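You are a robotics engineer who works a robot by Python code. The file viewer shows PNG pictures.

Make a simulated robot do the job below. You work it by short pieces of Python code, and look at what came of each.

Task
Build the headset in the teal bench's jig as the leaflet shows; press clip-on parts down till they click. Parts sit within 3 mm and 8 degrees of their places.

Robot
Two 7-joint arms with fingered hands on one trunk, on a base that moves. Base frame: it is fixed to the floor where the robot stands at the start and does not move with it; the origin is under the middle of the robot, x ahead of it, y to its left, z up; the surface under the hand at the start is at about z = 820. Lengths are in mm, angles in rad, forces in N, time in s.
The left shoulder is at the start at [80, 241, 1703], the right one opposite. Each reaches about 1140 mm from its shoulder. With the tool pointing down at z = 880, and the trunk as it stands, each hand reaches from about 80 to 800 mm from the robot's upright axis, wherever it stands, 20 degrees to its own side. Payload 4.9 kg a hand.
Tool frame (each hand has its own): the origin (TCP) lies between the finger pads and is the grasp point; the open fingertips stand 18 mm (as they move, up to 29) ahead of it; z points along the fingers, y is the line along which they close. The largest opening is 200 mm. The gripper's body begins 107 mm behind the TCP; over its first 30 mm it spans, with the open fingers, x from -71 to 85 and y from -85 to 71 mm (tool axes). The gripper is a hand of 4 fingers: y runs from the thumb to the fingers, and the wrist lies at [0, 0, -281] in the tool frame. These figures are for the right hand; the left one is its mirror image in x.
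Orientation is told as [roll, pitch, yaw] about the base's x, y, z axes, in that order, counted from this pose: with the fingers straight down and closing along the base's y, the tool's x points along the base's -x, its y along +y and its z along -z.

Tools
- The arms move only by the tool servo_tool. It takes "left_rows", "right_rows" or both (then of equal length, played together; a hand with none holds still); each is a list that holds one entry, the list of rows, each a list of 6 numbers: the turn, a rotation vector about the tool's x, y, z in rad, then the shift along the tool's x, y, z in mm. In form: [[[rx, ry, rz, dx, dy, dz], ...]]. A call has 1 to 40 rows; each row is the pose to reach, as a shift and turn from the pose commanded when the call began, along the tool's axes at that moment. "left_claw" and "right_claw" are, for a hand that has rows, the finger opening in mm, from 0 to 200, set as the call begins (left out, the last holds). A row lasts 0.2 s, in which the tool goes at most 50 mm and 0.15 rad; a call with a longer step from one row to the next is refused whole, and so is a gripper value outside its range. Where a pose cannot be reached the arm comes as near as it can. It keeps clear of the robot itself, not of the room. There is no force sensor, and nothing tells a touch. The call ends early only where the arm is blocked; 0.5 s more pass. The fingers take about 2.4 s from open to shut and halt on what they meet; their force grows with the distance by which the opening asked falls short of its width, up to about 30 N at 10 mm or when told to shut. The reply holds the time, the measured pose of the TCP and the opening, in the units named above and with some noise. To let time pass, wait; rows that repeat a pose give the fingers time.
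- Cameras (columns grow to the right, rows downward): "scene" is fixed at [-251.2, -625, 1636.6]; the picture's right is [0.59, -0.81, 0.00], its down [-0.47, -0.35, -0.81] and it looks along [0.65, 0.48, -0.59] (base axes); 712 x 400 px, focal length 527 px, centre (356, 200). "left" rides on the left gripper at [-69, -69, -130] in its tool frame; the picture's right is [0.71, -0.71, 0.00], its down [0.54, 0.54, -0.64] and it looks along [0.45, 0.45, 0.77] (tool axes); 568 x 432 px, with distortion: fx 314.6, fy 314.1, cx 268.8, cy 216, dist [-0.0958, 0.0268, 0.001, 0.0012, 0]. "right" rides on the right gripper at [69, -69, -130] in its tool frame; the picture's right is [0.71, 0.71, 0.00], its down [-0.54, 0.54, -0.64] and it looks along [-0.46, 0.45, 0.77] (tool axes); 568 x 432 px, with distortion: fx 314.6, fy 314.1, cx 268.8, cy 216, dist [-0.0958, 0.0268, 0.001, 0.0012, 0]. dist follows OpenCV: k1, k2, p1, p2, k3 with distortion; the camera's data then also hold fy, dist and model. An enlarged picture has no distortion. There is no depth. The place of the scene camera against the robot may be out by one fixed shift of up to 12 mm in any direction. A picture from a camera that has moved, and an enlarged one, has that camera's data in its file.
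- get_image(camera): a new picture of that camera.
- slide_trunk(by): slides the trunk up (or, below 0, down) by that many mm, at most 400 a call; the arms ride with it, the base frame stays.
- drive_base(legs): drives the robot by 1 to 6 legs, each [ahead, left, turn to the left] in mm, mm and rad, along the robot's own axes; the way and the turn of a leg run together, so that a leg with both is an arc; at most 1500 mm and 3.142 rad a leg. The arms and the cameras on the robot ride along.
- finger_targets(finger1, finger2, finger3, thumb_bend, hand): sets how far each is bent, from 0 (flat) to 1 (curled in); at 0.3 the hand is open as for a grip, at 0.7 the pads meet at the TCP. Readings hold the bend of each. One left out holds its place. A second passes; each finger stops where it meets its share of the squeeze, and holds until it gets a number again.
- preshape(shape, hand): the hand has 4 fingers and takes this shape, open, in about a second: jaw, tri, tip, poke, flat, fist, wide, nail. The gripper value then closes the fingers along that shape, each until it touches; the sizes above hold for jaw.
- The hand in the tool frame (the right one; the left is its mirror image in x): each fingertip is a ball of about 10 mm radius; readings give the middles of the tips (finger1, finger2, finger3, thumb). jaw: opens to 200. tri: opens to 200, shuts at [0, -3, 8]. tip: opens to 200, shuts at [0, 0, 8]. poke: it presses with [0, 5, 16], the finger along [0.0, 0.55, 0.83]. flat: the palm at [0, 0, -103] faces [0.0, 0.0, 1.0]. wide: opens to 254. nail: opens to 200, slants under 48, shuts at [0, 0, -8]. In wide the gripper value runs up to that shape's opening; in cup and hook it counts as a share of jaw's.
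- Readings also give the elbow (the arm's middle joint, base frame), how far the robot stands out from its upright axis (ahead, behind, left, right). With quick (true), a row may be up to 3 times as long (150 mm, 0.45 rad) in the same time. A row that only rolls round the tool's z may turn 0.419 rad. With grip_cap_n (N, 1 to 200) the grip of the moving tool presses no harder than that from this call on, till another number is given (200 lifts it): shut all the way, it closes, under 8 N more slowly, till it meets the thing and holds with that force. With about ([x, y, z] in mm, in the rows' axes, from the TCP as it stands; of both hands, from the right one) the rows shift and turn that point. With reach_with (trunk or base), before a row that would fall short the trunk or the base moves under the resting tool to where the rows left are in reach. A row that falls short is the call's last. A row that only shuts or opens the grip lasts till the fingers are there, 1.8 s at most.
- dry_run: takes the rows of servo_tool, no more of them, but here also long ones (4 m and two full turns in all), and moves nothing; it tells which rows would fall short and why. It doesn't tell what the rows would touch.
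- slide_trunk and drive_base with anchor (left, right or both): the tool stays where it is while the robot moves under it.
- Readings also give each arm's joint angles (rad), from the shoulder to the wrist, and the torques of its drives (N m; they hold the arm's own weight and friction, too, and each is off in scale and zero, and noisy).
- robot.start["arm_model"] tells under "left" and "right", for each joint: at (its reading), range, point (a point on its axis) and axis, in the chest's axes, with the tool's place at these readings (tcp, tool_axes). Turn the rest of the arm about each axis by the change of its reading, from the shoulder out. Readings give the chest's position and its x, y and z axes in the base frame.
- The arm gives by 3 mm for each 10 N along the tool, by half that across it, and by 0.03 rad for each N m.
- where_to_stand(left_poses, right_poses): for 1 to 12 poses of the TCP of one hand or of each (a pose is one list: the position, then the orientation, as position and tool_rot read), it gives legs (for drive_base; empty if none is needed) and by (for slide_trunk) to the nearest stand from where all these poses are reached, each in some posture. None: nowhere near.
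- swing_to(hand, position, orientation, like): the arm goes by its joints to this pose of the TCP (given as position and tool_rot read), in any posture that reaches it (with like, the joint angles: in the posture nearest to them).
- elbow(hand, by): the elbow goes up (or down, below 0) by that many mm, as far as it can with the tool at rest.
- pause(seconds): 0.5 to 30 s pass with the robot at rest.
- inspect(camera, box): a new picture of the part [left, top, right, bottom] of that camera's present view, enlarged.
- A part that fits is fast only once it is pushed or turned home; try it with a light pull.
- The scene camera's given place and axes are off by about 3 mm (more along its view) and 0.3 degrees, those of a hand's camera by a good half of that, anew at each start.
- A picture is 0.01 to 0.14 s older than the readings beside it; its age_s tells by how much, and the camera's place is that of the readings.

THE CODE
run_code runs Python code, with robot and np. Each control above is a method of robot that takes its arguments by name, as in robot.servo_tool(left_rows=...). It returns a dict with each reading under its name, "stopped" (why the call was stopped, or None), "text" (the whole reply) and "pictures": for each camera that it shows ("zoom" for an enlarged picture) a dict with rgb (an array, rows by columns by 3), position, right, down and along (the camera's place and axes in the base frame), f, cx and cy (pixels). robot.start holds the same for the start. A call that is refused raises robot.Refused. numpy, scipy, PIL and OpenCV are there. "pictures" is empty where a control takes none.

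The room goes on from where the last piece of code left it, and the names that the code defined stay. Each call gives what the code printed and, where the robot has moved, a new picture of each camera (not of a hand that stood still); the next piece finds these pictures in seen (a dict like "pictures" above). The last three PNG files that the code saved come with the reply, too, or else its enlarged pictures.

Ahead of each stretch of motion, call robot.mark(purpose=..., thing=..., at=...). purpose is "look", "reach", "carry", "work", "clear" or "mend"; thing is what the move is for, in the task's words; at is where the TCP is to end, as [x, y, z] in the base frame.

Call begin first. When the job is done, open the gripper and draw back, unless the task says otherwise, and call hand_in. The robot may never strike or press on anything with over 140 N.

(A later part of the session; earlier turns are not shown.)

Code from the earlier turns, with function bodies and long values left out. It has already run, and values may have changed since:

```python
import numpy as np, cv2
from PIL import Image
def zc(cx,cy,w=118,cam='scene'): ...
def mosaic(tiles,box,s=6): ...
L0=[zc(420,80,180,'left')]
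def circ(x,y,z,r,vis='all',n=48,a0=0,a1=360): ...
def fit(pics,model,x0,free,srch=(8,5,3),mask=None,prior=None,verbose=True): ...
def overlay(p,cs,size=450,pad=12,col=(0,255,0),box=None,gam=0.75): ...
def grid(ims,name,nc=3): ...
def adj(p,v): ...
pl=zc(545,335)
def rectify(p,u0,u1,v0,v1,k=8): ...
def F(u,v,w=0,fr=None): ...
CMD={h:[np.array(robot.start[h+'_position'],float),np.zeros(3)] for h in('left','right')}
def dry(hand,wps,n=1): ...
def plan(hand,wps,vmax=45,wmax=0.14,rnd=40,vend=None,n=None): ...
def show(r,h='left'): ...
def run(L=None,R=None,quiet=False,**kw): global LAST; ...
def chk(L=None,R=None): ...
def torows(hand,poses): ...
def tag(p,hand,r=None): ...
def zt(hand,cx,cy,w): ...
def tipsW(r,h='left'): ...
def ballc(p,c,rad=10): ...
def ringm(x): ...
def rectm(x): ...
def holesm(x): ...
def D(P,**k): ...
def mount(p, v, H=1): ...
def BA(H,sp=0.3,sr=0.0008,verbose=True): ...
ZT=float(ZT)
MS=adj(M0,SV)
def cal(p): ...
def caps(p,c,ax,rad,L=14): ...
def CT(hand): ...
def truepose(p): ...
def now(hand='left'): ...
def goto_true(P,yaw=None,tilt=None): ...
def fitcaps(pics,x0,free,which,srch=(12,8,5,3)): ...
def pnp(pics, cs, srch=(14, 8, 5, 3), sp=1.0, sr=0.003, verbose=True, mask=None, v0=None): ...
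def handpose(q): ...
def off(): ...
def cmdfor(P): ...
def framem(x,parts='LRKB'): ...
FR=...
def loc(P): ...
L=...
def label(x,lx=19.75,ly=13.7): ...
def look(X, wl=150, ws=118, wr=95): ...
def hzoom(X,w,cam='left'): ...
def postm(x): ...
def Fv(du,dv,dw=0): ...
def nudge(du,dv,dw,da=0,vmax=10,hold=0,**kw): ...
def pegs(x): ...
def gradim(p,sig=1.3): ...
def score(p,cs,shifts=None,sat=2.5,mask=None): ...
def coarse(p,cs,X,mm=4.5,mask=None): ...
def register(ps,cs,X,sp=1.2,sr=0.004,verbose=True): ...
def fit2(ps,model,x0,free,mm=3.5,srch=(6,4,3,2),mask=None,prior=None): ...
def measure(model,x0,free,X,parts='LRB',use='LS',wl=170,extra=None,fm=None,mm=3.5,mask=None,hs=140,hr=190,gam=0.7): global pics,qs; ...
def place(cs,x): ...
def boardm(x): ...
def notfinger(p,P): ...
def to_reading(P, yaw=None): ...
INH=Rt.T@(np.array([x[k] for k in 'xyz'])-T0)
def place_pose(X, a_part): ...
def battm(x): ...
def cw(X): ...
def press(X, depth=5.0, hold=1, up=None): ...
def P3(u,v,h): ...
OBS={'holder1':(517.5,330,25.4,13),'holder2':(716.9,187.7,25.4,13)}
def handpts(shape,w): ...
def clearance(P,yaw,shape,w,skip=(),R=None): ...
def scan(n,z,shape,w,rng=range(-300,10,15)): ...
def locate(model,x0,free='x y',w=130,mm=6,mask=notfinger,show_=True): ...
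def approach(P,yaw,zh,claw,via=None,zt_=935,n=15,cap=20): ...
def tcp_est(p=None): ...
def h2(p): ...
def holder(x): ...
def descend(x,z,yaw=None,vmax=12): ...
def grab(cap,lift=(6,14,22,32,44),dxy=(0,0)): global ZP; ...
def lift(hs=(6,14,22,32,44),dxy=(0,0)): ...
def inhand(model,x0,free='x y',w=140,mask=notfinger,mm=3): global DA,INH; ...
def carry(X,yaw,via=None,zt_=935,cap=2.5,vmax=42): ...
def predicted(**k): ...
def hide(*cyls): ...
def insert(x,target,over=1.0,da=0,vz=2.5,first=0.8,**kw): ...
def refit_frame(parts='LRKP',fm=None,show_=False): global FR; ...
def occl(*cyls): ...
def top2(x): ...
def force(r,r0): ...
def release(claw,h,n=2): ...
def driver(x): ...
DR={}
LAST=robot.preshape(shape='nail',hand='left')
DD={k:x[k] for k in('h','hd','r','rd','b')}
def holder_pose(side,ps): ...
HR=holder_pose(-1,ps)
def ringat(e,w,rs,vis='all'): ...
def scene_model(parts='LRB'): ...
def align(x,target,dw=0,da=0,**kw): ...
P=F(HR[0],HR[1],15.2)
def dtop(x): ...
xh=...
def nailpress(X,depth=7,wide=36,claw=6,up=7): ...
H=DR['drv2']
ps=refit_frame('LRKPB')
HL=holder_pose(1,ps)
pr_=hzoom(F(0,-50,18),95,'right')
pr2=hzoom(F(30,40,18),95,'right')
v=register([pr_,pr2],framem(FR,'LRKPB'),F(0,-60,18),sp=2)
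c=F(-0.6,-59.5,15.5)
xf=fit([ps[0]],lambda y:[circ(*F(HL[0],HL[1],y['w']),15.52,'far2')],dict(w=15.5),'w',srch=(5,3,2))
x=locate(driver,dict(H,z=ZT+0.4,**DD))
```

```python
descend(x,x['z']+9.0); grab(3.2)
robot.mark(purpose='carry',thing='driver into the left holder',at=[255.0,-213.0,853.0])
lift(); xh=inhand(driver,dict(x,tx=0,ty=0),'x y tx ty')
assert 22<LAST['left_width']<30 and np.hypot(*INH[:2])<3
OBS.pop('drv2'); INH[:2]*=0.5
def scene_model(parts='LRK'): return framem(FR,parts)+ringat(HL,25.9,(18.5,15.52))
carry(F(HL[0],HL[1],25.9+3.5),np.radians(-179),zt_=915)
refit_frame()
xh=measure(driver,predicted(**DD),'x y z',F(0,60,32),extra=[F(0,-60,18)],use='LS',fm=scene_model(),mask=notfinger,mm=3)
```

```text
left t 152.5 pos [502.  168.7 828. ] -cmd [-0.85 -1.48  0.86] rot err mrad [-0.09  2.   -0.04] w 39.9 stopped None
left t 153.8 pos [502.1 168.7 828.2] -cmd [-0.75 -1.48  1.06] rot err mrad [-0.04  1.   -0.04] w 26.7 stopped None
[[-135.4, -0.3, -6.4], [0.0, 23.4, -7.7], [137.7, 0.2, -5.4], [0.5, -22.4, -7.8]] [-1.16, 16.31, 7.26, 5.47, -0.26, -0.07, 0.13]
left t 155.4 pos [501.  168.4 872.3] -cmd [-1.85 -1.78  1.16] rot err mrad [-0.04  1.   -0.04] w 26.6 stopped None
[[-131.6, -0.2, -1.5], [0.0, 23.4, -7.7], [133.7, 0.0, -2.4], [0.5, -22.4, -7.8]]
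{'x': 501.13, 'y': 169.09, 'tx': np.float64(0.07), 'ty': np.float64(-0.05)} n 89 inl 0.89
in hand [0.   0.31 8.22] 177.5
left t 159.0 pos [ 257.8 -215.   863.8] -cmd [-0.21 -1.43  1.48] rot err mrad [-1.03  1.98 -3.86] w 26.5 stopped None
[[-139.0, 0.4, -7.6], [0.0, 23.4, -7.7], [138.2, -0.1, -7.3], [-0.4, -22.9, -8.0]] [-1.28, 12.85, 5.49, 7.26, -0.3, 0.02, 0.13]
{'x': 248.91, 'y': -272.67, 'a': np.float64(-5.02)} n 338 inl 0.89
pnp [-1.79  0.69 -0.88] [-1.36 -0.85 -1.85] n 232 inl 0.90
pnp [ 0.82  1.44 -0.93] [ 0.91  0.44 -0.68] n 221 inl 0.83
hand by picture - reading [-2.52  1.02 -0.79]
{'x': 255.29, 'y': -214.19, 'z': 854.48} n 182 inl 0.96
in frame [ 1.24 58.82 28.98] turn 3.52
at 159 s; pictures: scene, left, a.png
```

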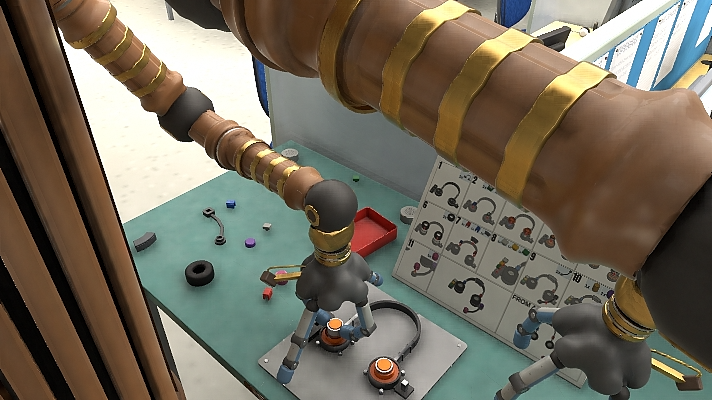

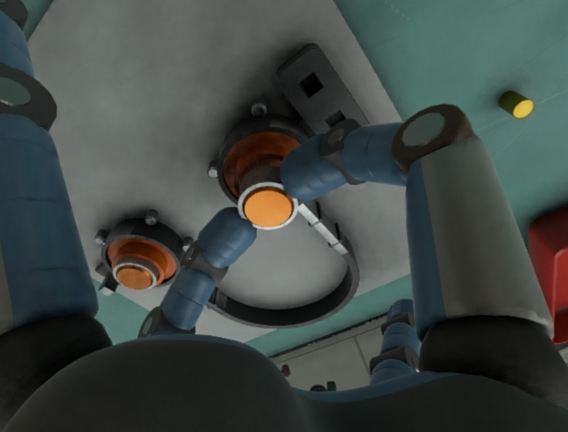

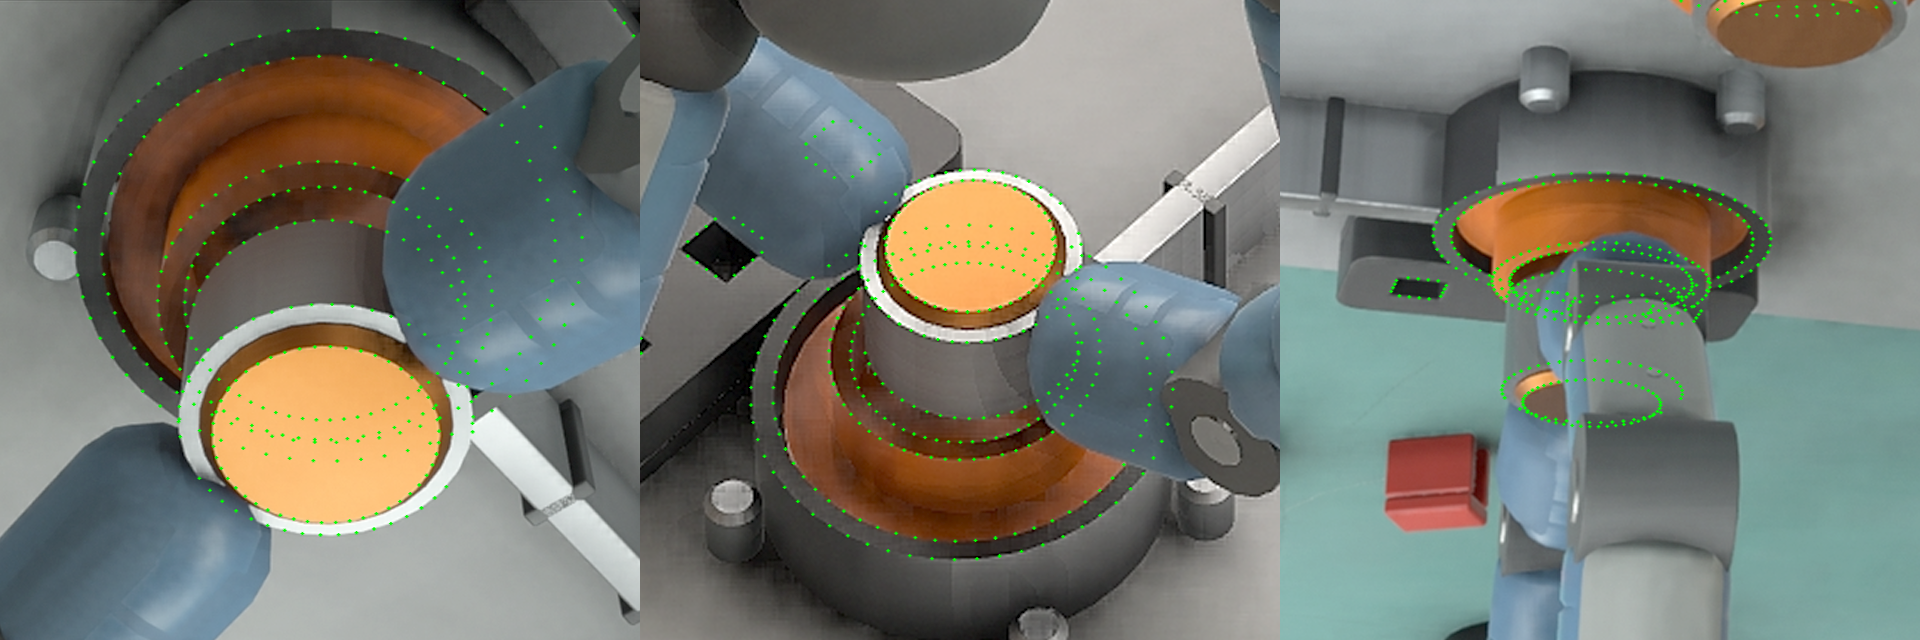

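```python
import inspect as _i
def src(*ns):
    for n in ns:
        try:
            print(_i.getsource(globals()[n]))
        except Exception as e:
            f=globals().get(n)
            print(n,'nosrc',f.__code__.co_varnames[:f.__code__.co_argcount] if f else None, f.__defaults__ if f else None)
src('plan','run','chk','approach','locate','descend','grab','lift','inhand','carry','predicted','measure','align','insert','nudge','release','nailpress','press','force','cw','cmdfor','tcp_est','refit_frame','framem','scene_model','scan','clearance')
```

```text
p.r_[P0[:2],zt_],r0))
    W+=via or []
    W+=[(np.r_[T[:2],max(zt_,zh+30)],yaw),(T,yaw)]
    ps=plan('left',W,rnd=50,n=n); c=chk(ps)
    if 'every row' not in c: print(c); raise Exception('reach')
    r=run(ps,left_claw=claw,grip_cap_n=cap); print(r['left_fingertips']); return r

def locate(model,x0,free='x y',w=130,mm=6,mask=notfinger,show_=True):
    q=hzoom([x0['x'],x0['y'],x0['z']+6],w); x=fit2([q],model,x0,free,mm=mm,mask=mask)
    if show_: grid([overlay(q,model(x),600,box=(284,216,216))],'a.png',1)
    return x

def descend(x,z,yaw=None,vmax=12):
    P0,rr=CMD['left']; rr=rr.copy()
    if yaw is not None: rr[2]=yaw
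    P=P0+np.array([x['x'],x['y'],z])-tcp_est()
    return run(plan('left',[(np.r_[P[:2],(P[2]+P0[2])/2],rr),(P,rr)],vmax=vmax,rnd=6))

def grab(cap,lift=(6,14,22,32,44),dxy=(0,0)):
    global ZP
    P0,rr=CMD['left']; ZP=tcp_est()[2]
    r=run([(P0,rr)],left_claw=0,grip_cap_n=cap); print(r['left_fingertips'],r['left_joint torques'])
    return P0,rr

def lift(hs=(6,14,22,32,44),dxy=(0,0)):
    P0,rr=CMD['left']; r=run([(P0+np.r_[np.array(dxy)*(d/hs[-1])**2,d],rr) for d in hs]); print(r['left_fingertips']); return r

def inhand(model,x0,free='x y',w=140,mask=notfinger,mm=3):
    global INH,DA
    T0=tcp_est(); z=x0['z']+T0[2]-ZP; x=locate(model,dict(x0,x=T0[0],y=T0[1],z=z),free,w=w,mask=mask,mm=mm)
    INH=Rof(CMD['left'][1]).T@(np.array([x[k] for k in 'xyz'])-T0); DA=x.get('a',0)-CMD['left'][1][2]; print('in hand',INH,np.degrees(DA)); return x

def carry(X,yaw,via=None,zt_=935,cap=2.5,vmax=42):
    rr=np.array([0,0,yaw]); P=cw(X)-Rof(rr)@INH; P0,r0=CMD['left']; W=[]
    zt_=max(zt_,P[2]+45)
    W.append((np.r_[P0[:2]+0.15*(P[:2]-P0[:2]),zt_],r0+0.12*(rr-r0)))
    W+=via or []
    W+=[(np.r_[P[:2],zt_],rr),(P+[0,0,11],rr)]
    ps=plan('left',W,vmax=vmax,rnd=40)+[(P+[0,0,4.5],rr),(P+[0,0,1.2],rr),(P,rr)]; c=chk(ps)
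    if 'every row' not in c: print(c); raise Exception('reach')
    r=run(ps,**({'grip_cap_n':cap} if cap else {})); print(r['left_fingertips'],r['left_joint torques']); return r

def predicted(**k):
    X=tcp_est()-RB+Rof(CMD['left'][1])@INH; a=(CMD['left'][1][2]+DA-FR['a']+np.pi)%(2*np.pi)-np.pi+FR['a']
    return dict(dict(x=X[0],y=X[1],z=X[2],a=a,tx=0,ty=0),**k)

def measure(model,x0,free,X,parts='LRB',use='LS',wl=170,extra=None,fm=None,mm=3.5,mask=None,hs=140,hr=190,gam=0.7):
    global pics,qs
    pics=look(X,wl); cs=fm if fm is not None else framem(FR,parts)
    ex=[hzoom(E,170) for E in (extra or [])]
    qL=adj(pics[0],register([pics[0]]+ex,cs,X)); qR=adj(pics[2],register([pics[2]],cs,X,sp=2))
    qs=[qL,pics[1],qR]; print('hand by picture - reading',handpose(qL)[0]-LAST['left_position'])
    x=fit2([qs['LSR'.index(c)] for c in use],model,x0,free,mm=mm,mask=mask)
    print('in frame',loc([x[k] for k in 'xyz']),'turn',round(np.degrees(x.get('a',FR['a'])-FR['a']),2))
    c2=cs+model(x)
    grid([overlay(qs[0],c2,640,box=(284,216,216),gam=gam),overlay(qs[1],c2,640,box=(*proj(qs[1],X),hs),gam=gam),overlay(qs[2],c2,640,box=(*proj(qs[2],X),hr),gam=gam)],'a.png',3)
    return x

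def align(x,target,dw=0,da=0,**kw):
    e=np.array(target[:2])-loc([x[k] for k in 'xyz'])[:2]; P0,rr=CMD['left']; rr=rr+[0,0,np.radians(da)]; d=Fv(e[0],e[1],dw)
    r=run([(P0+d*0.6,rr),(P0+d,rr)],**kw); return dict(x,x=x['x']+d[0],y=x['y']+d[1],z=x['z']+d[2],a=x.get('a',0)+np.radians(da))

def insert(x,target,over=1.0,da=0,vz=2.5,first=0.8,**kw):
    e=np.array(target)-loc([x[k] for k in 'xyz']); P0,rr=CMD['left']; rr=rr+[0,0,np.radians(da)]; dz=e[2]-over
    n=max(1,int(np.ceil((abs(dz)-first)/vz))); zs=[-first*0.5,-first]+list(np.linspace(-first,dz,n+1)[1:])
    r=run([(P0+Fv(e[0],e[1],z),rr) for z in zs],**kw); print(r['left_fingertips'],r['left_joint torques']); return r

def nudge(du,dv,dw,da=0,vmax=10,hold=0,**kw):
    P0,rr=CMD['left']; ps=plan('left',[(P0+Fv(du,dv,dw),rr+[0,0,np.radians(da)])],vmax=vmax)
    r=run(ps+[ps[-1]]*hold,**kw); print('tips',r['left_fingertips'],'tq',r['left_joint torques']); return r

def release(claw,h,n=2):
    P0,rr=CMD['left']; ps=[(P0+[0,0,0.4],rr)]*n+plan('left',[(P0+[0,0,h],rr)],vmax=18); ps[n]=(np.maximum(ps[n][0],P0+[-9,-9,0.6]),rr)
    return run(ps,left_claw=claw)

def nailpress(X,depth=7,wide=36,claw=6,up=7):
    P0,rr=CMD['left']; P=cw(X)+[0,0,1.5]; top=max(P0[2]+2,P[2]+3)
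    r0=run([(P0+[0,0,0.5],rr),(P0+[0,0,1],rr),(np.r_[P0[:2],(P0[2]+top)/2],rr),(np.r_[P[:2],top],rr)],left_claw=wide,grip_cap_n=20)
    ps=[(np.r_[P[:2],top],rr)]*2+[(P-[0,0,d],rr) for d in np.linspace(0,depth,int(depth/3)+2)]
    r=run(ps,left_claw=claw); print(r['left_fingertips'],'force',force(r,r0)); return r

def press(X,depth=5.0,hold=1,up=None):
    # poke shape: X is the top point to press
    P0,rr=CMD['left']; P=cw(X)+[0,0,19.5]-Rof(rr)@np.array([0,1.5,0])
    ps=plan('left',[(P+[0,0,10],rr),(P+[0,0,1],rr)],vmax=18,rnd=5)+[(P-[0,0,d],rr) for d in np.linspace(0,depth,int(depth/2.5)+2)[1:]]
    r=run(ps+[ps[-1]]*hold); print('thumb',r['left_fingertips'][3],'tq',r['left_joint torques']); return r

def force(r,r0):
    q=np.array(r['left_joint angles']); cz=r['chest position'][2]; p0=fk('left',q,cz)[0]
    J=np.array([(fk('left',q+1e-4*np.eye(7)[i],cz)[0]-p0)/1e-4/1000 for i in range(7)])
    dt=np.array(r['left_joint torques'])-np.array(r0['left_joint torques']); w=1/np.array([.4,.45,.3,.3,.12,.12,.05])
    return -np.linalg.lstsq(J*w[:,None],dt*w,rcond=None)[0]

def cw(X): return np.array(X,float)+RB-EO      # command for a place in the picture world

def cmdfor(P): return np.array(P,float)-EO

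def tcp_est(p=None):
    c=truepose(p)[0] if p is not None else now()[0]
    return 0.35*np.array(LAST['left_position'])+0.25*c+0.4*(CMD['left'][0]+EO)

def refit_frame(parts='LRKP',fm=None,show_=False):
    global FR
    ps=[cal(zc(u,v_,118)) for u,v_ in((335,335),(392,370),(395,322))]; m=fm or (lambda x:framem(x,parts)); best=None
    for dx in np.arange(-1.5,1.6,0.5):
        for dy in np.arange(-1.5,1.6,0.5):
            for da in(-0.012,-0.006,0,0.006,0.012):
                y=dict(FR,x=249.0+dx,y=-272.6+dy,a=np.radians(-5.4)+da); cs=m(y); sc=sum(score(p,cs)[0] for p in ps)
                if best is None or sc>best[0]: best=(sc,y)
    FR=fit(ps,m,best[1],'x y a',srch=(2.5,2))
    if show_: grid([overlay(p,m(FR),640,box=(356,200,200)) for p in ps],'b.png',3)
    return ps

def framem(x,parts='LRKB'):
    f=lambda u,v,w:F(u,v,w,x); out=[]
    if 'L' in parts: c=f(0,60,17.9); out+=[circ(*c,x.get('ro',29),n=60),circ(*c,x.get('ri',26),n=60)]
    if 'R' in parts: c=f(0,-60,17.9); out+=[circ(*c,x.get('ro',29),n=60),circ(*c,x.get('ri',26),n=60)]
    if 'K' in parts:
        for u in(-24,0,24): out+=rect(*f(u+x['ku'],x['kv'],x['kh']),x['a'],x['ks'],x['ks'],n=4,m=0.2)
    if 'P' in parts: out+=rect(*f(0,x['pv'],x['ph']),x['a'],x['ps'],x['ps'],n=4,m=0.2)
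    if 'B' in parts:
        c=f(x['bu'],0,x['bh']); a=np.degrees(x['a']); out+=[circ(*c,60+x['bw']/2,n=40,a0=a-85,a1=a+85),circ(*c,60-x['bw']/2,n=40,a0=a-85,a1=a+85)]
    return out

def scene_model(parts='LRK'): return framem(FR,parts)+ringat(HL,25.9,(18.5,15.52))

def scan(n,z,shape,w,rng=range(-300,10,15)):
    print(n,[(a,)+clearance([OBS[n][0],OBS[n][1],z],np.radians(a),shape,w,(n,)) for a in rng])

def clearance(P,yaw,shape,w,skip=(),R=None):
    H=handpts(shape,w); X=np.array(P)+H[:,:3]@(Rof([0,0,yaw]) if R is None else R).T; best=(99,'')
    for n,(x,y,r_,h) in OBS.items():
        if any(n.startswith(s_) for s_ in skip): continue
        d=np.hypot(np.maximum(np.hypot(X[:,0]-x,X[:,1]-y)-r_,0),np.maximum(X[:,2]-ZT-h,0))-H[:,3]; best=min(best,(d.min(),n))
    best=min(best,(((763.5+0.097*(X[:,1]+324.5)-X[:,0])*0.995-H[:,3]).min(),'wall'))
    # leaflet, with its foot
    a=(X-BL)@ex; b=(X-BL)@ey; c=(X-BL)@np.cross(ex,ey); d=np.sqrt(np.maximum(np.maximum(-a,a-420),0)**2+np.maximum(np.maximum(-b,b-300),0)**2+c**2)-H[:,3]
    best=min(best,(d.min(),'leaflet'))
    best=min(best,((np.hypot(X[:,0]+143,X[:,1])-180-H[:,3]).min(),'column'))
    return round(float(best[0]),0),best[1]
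at 159 s; pictures: none, as the robot has not moved
```

```python
_=refit_frame()
X=F(HL[0],HL[1],32)
xh=measure(dtop,dict(xh),'x y z',X,use='LS',fm=scene_model())
```

```text
{'x': 248.91, 'y': -272.67, 'a': np.float64(-5.02)} n 336 inl 0.90
pnp [-1.38  1.11 -0.47] [  1.01  -1.65 -10.85] n 139 inl 0.86
pnp [ 0.71  1.48 -0.91] [ 0.88  0.12 -0.75] n 220 inl 0.82
hand by picture - reading [-2.62  1.13 -0.49]
{'x': 255.28, 'y': -214.23, 'z': 854.6} n 181 inl 0.93
in frame [ 1.24 58.77 29.1 ] turn 3.52
at 159 s; pictures: a.png
```

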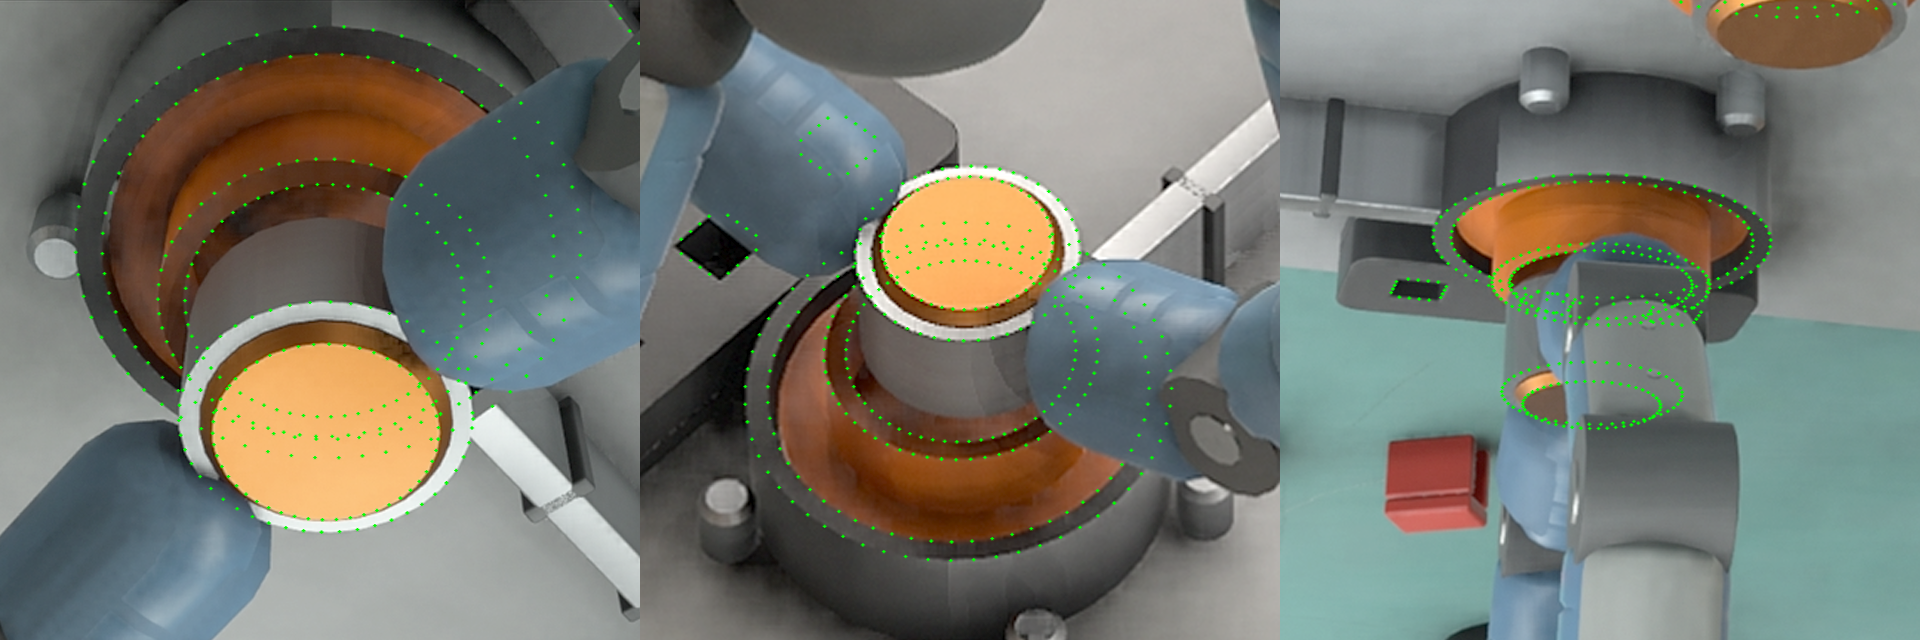

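```python
robot.mark(purpose='carry',thing='second driver',at=[float(v) for v in cw(F(HL[0],HL[1],25.5))])
r=insert(xh,(HL[0],HL[1],17.5),over=0.8,first=1.2)
xh=measure(dtop,dict(xh,**dict(zip('xyz',F(HL[0],HL[1],18)))),'x y z',F(HL[0],HL[1],28),use='LS',fm=scene_model())
```

```text
left t 160.6 pos [ 256.2 -214.5  853.6] -cmd [-0.75 -1.7   3.68] rot err mrad [-2.03  1.97 -3.86] w 27.6 stopped None
[[-139.0, 0.4, -7.6], [0.1, 23.6, -9.8], [138.2, -0.1, -7.3], [-0.7, -23.4, -8.8]] [-2.01, 10.85, 4.04, 5.68, -0.06, 0.06, 0.15]
pnp [0.08 1.69 1.7 ] [  1.2    8.09 -11.61] n 140 inl 0.72
pnp [ 1.13  0.79 -0.96] [ 1.42  1.64 -0.63] n 213 inl 0.85
hand by picture - reading [-2.26  2.22 -0.1 ]
{'x': 254.14, 'y': -212.72, 'z': 845.37} n 182 inl 0.90
in frame [-0.03 60.18 19.87] turn 3.52
at 161 s; pictures: scene, left, a.png
```

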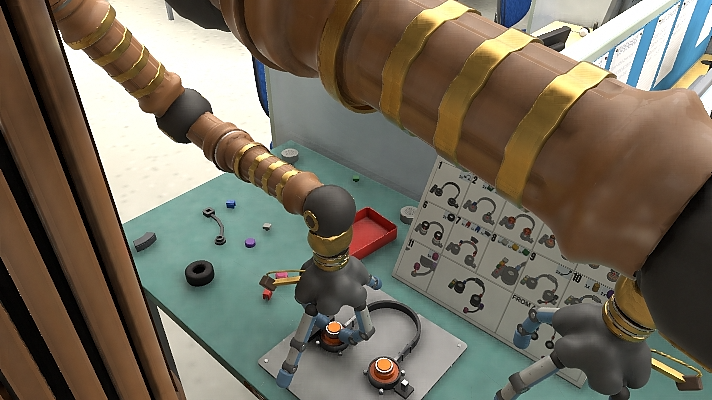

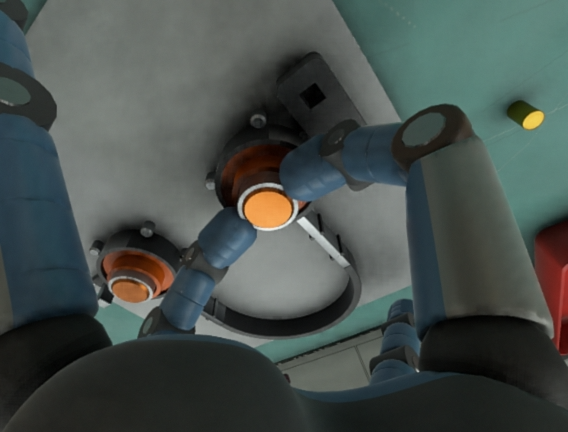

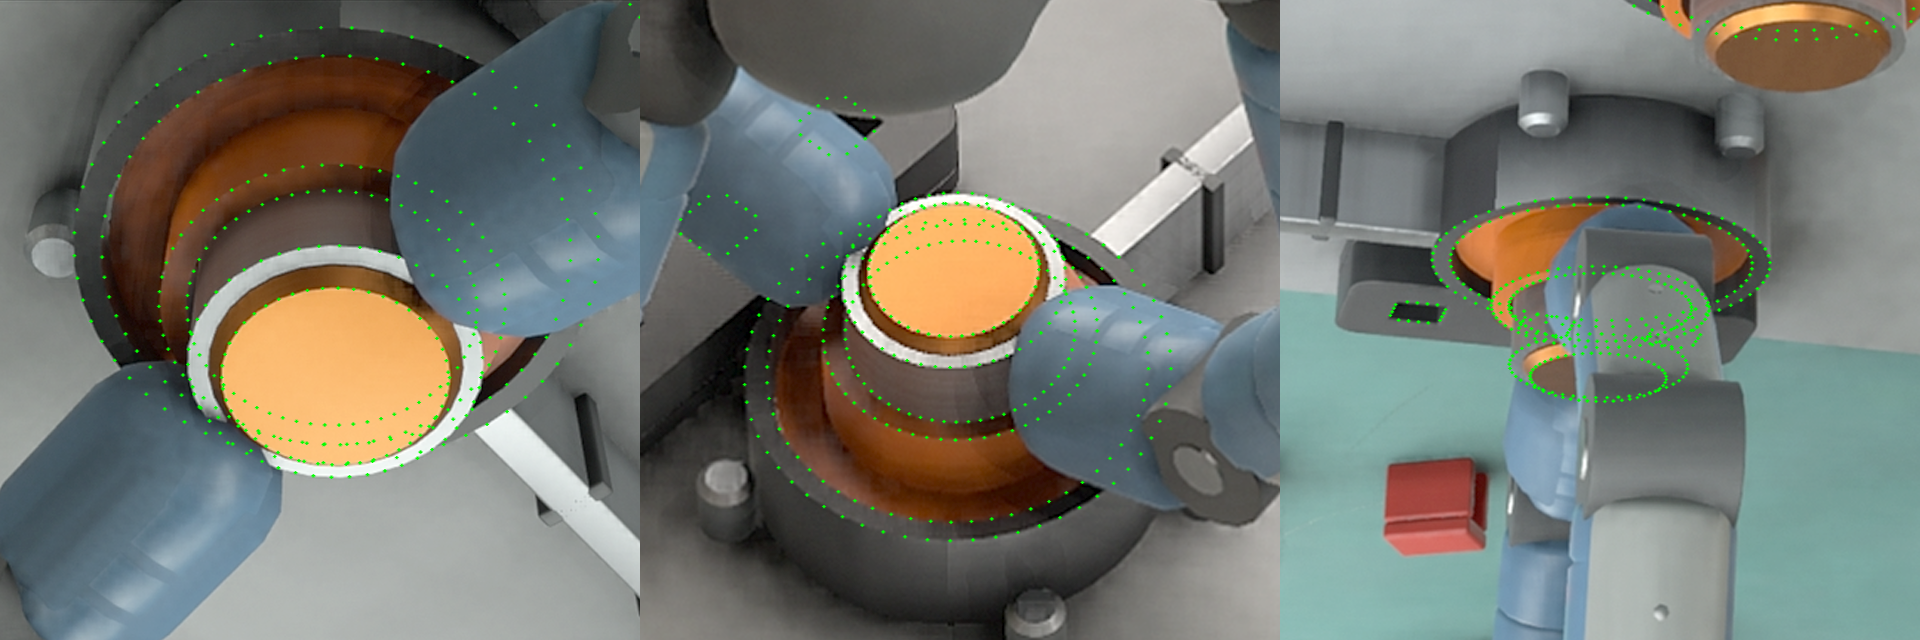

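```python
robot.mark(purpose='work',thing='second driver: press it home',at=[float(v) for v in cw(F(0,59.8,28))])
r=nailpress(F(0,59.8,34),8)
_=refit_frame()
xh=measure(dtop,dict(xh,**dict(zip('xyz',F(HL[0],HL[1],16)))),'x y z',F(HL[0],HL[1],28),use='LS',fm=scene_model())
```

```text
left t 162.5 pos [ 257.6 -213.7  864.4] -cmd [-0.24 -0.4   1.2 ] rot err mrad [-2.03  1.97 -3.86] w 36.0 stopped None
left t 165.2 pos [ 255.8 -214.4  859.7] -cmd [-2.04 -1.1   7.5 ] rot err mrad [-4.02  0.94 -2.86] w 8.1 stopped None
[[-146.0, 0.6, -13.3], [0.1, 9.9, -11.0], [146.5, -0.4, -12.8], [0.0, -9.5, -11.1]] force [-0.09  0.35 11.27]
{'x': 248.92, 'y': -272.7, 'a': np.float64(-5.03)} n 362 inl 0.86
pnp [ 2.47 -0.04  4.74] [ 0.92 21.57 -7.18] n 144 inl 0.77
pnp [ 0.99  0.78 -0.64] [ 1.12  1.13 -0.61] n 254 inl 0.83
hand by picture - reading [-0.31 -0.03  0.95]
{'x': 254.49, 'y': -213.22, 'z': 841.13} n 103 inl 0.74
in frame [ 0.33 59.74 15.63] turn 3.53
at 167 s; pictures: scene, left, a.png
```

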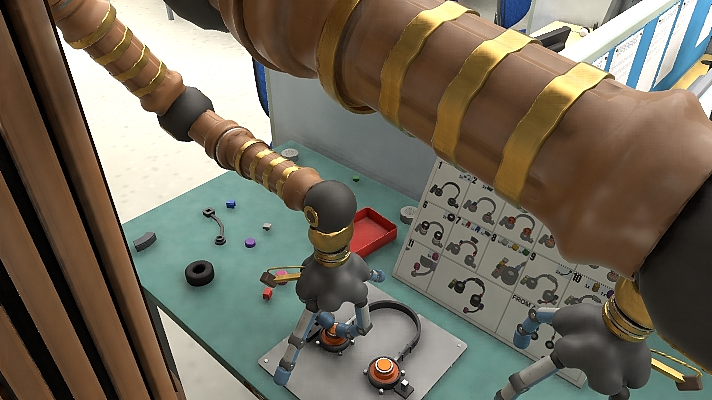

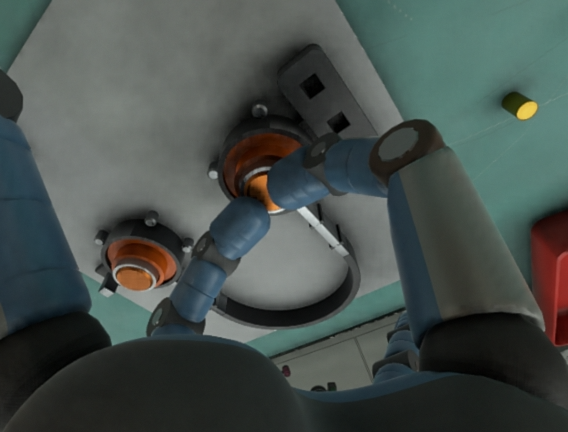

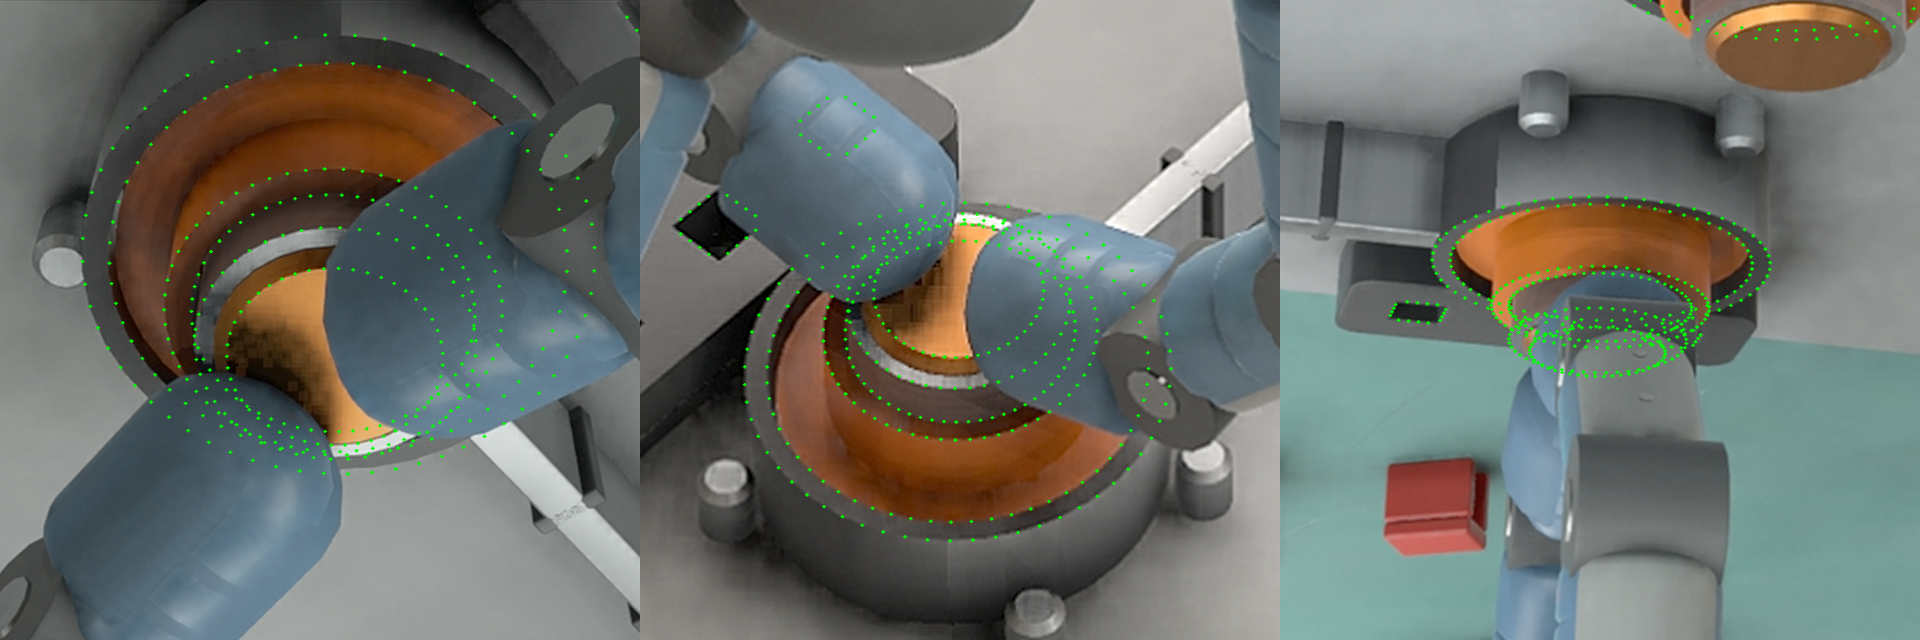

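View leaf.png

```text
The path leaf.png is not an absolute path, it should start with `/`. Maybe you meant /leaf.png?
```

```python
import os
print(os.getcwd())
Image.open('leaf.png').save('b.png'); Image.open('m0.png').save('c.png')
```

```text
/workdir/runs/start0
at 167 s; pictures: b.png
```

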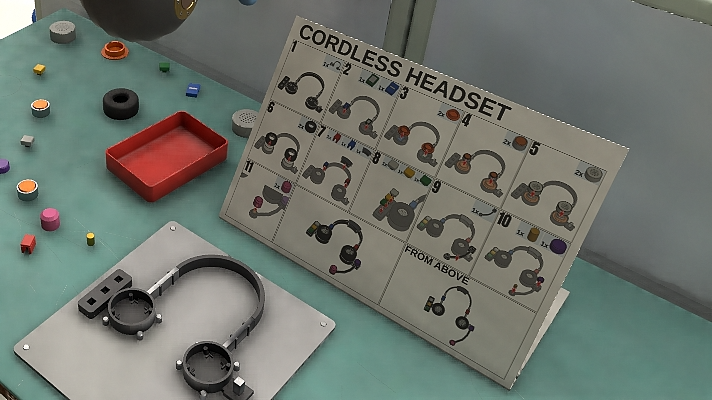

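```python
print([ (k,type(globals()[k]).__name__) for k in ('pl','L','pb','pa','pc','S','L0','M0')], pl.keys() if isinstance(pl,dict) else None, pl['rgb'].shape)
print(os.listdir('pics')[:10],len(os.listdir('pics')))
im=rectify(pl,0,420,0,300,k=4.5); Image.fromarray(im).save('a.png')
Image.fromarray(MS['rgb']).save('c.png')
```

```text
[('pl', 'dict'), ('L', 'list'), ('pb', 'dict'), ('pa', 'dict'), ('pc', 'dict'), ('S', 'dict'), ('L0', 'list'), ('M0', 'dict')] dict_keys(['position', 'right', 'down', 'along', 'f', 'cx', 'cy', 'age_s', 'rgb']) (400, 712, 3)
['011_zoom.png', '001_scene.png', '366_zoom.png', '404_zoom.png', '438_right.json', '573_right.png', '176_zoom.json', '462_right.json', '050_zoom.json', '277_zoom.json'] 1276
at 167 s; pictures: a.png
```

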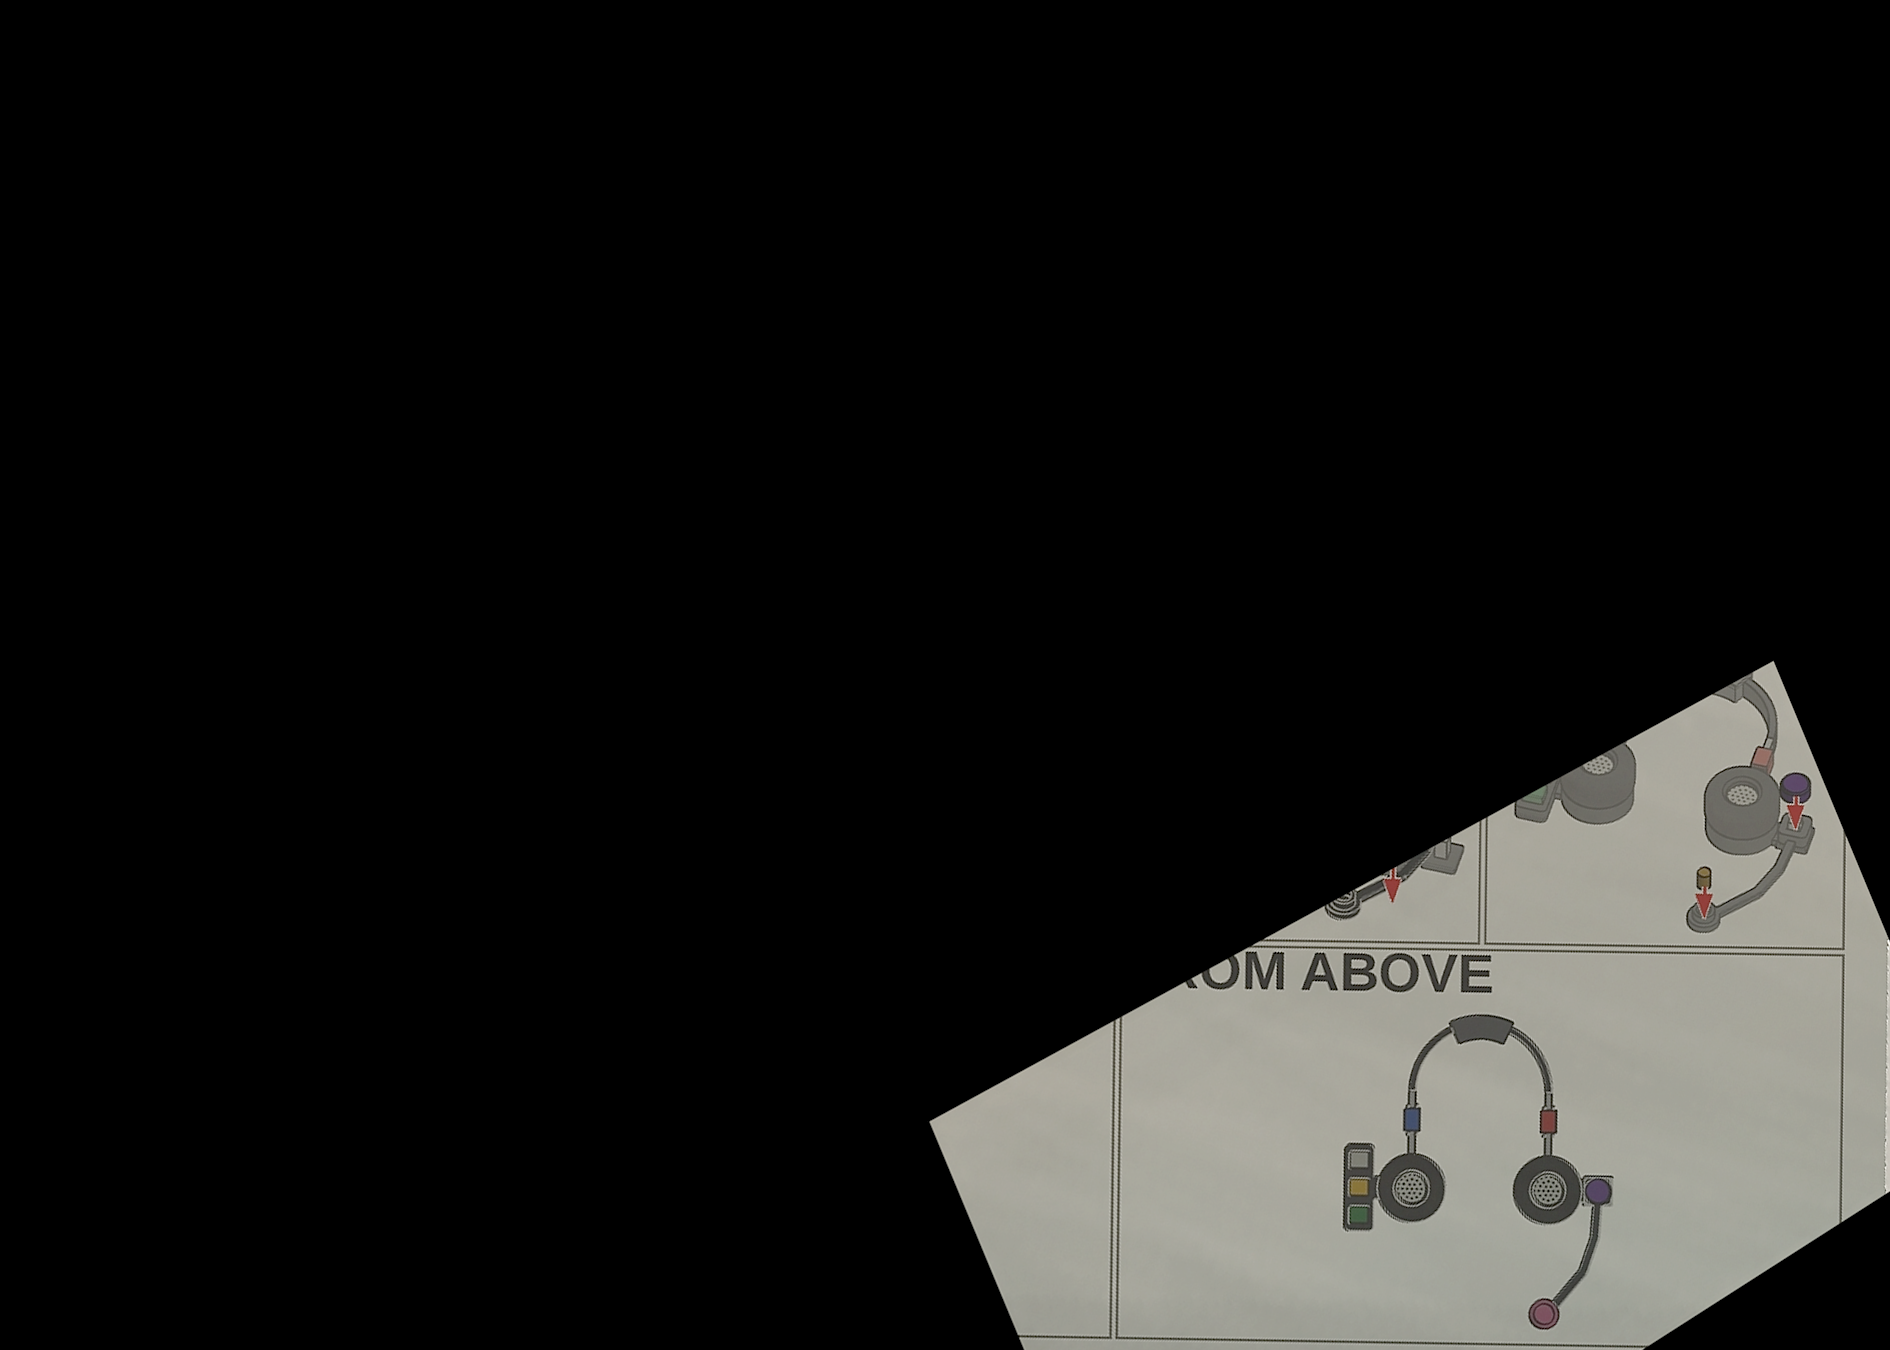

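```python
for k in ('M0','S','pa','pb','pc'):
    print(k,globals()[k]['rgb'].shape if 'rgb' in globals()[k] else globals()[k].keys(), globals()[k].get('f'))
print([ (type(x).__name__) for x in L][:5],len(L),len(L0))
tl=[]
for u in range(420,620,70):
    for v_ in range(160,390,40):
        tl.append(zc(u,v_,118))
ML=mosaic(tl,[380,140,660,400])
im=rectify(ML,0,420,0,300,k=4.5); Image.fromarray(im).save('a.png')
```

```text
M0 (1590, 2220, 3) 3164.3999999999996
S (400, 712, 3) 527.4
pa (400, 712, 3) 3148.5
pb (400, 712, 3) 3148.5
pc (400, 712, 3) 3148.5
['tuple', 'tuple', 'tuple', 'tuple'] 4 1
at 167 s; pictures: a.png
```

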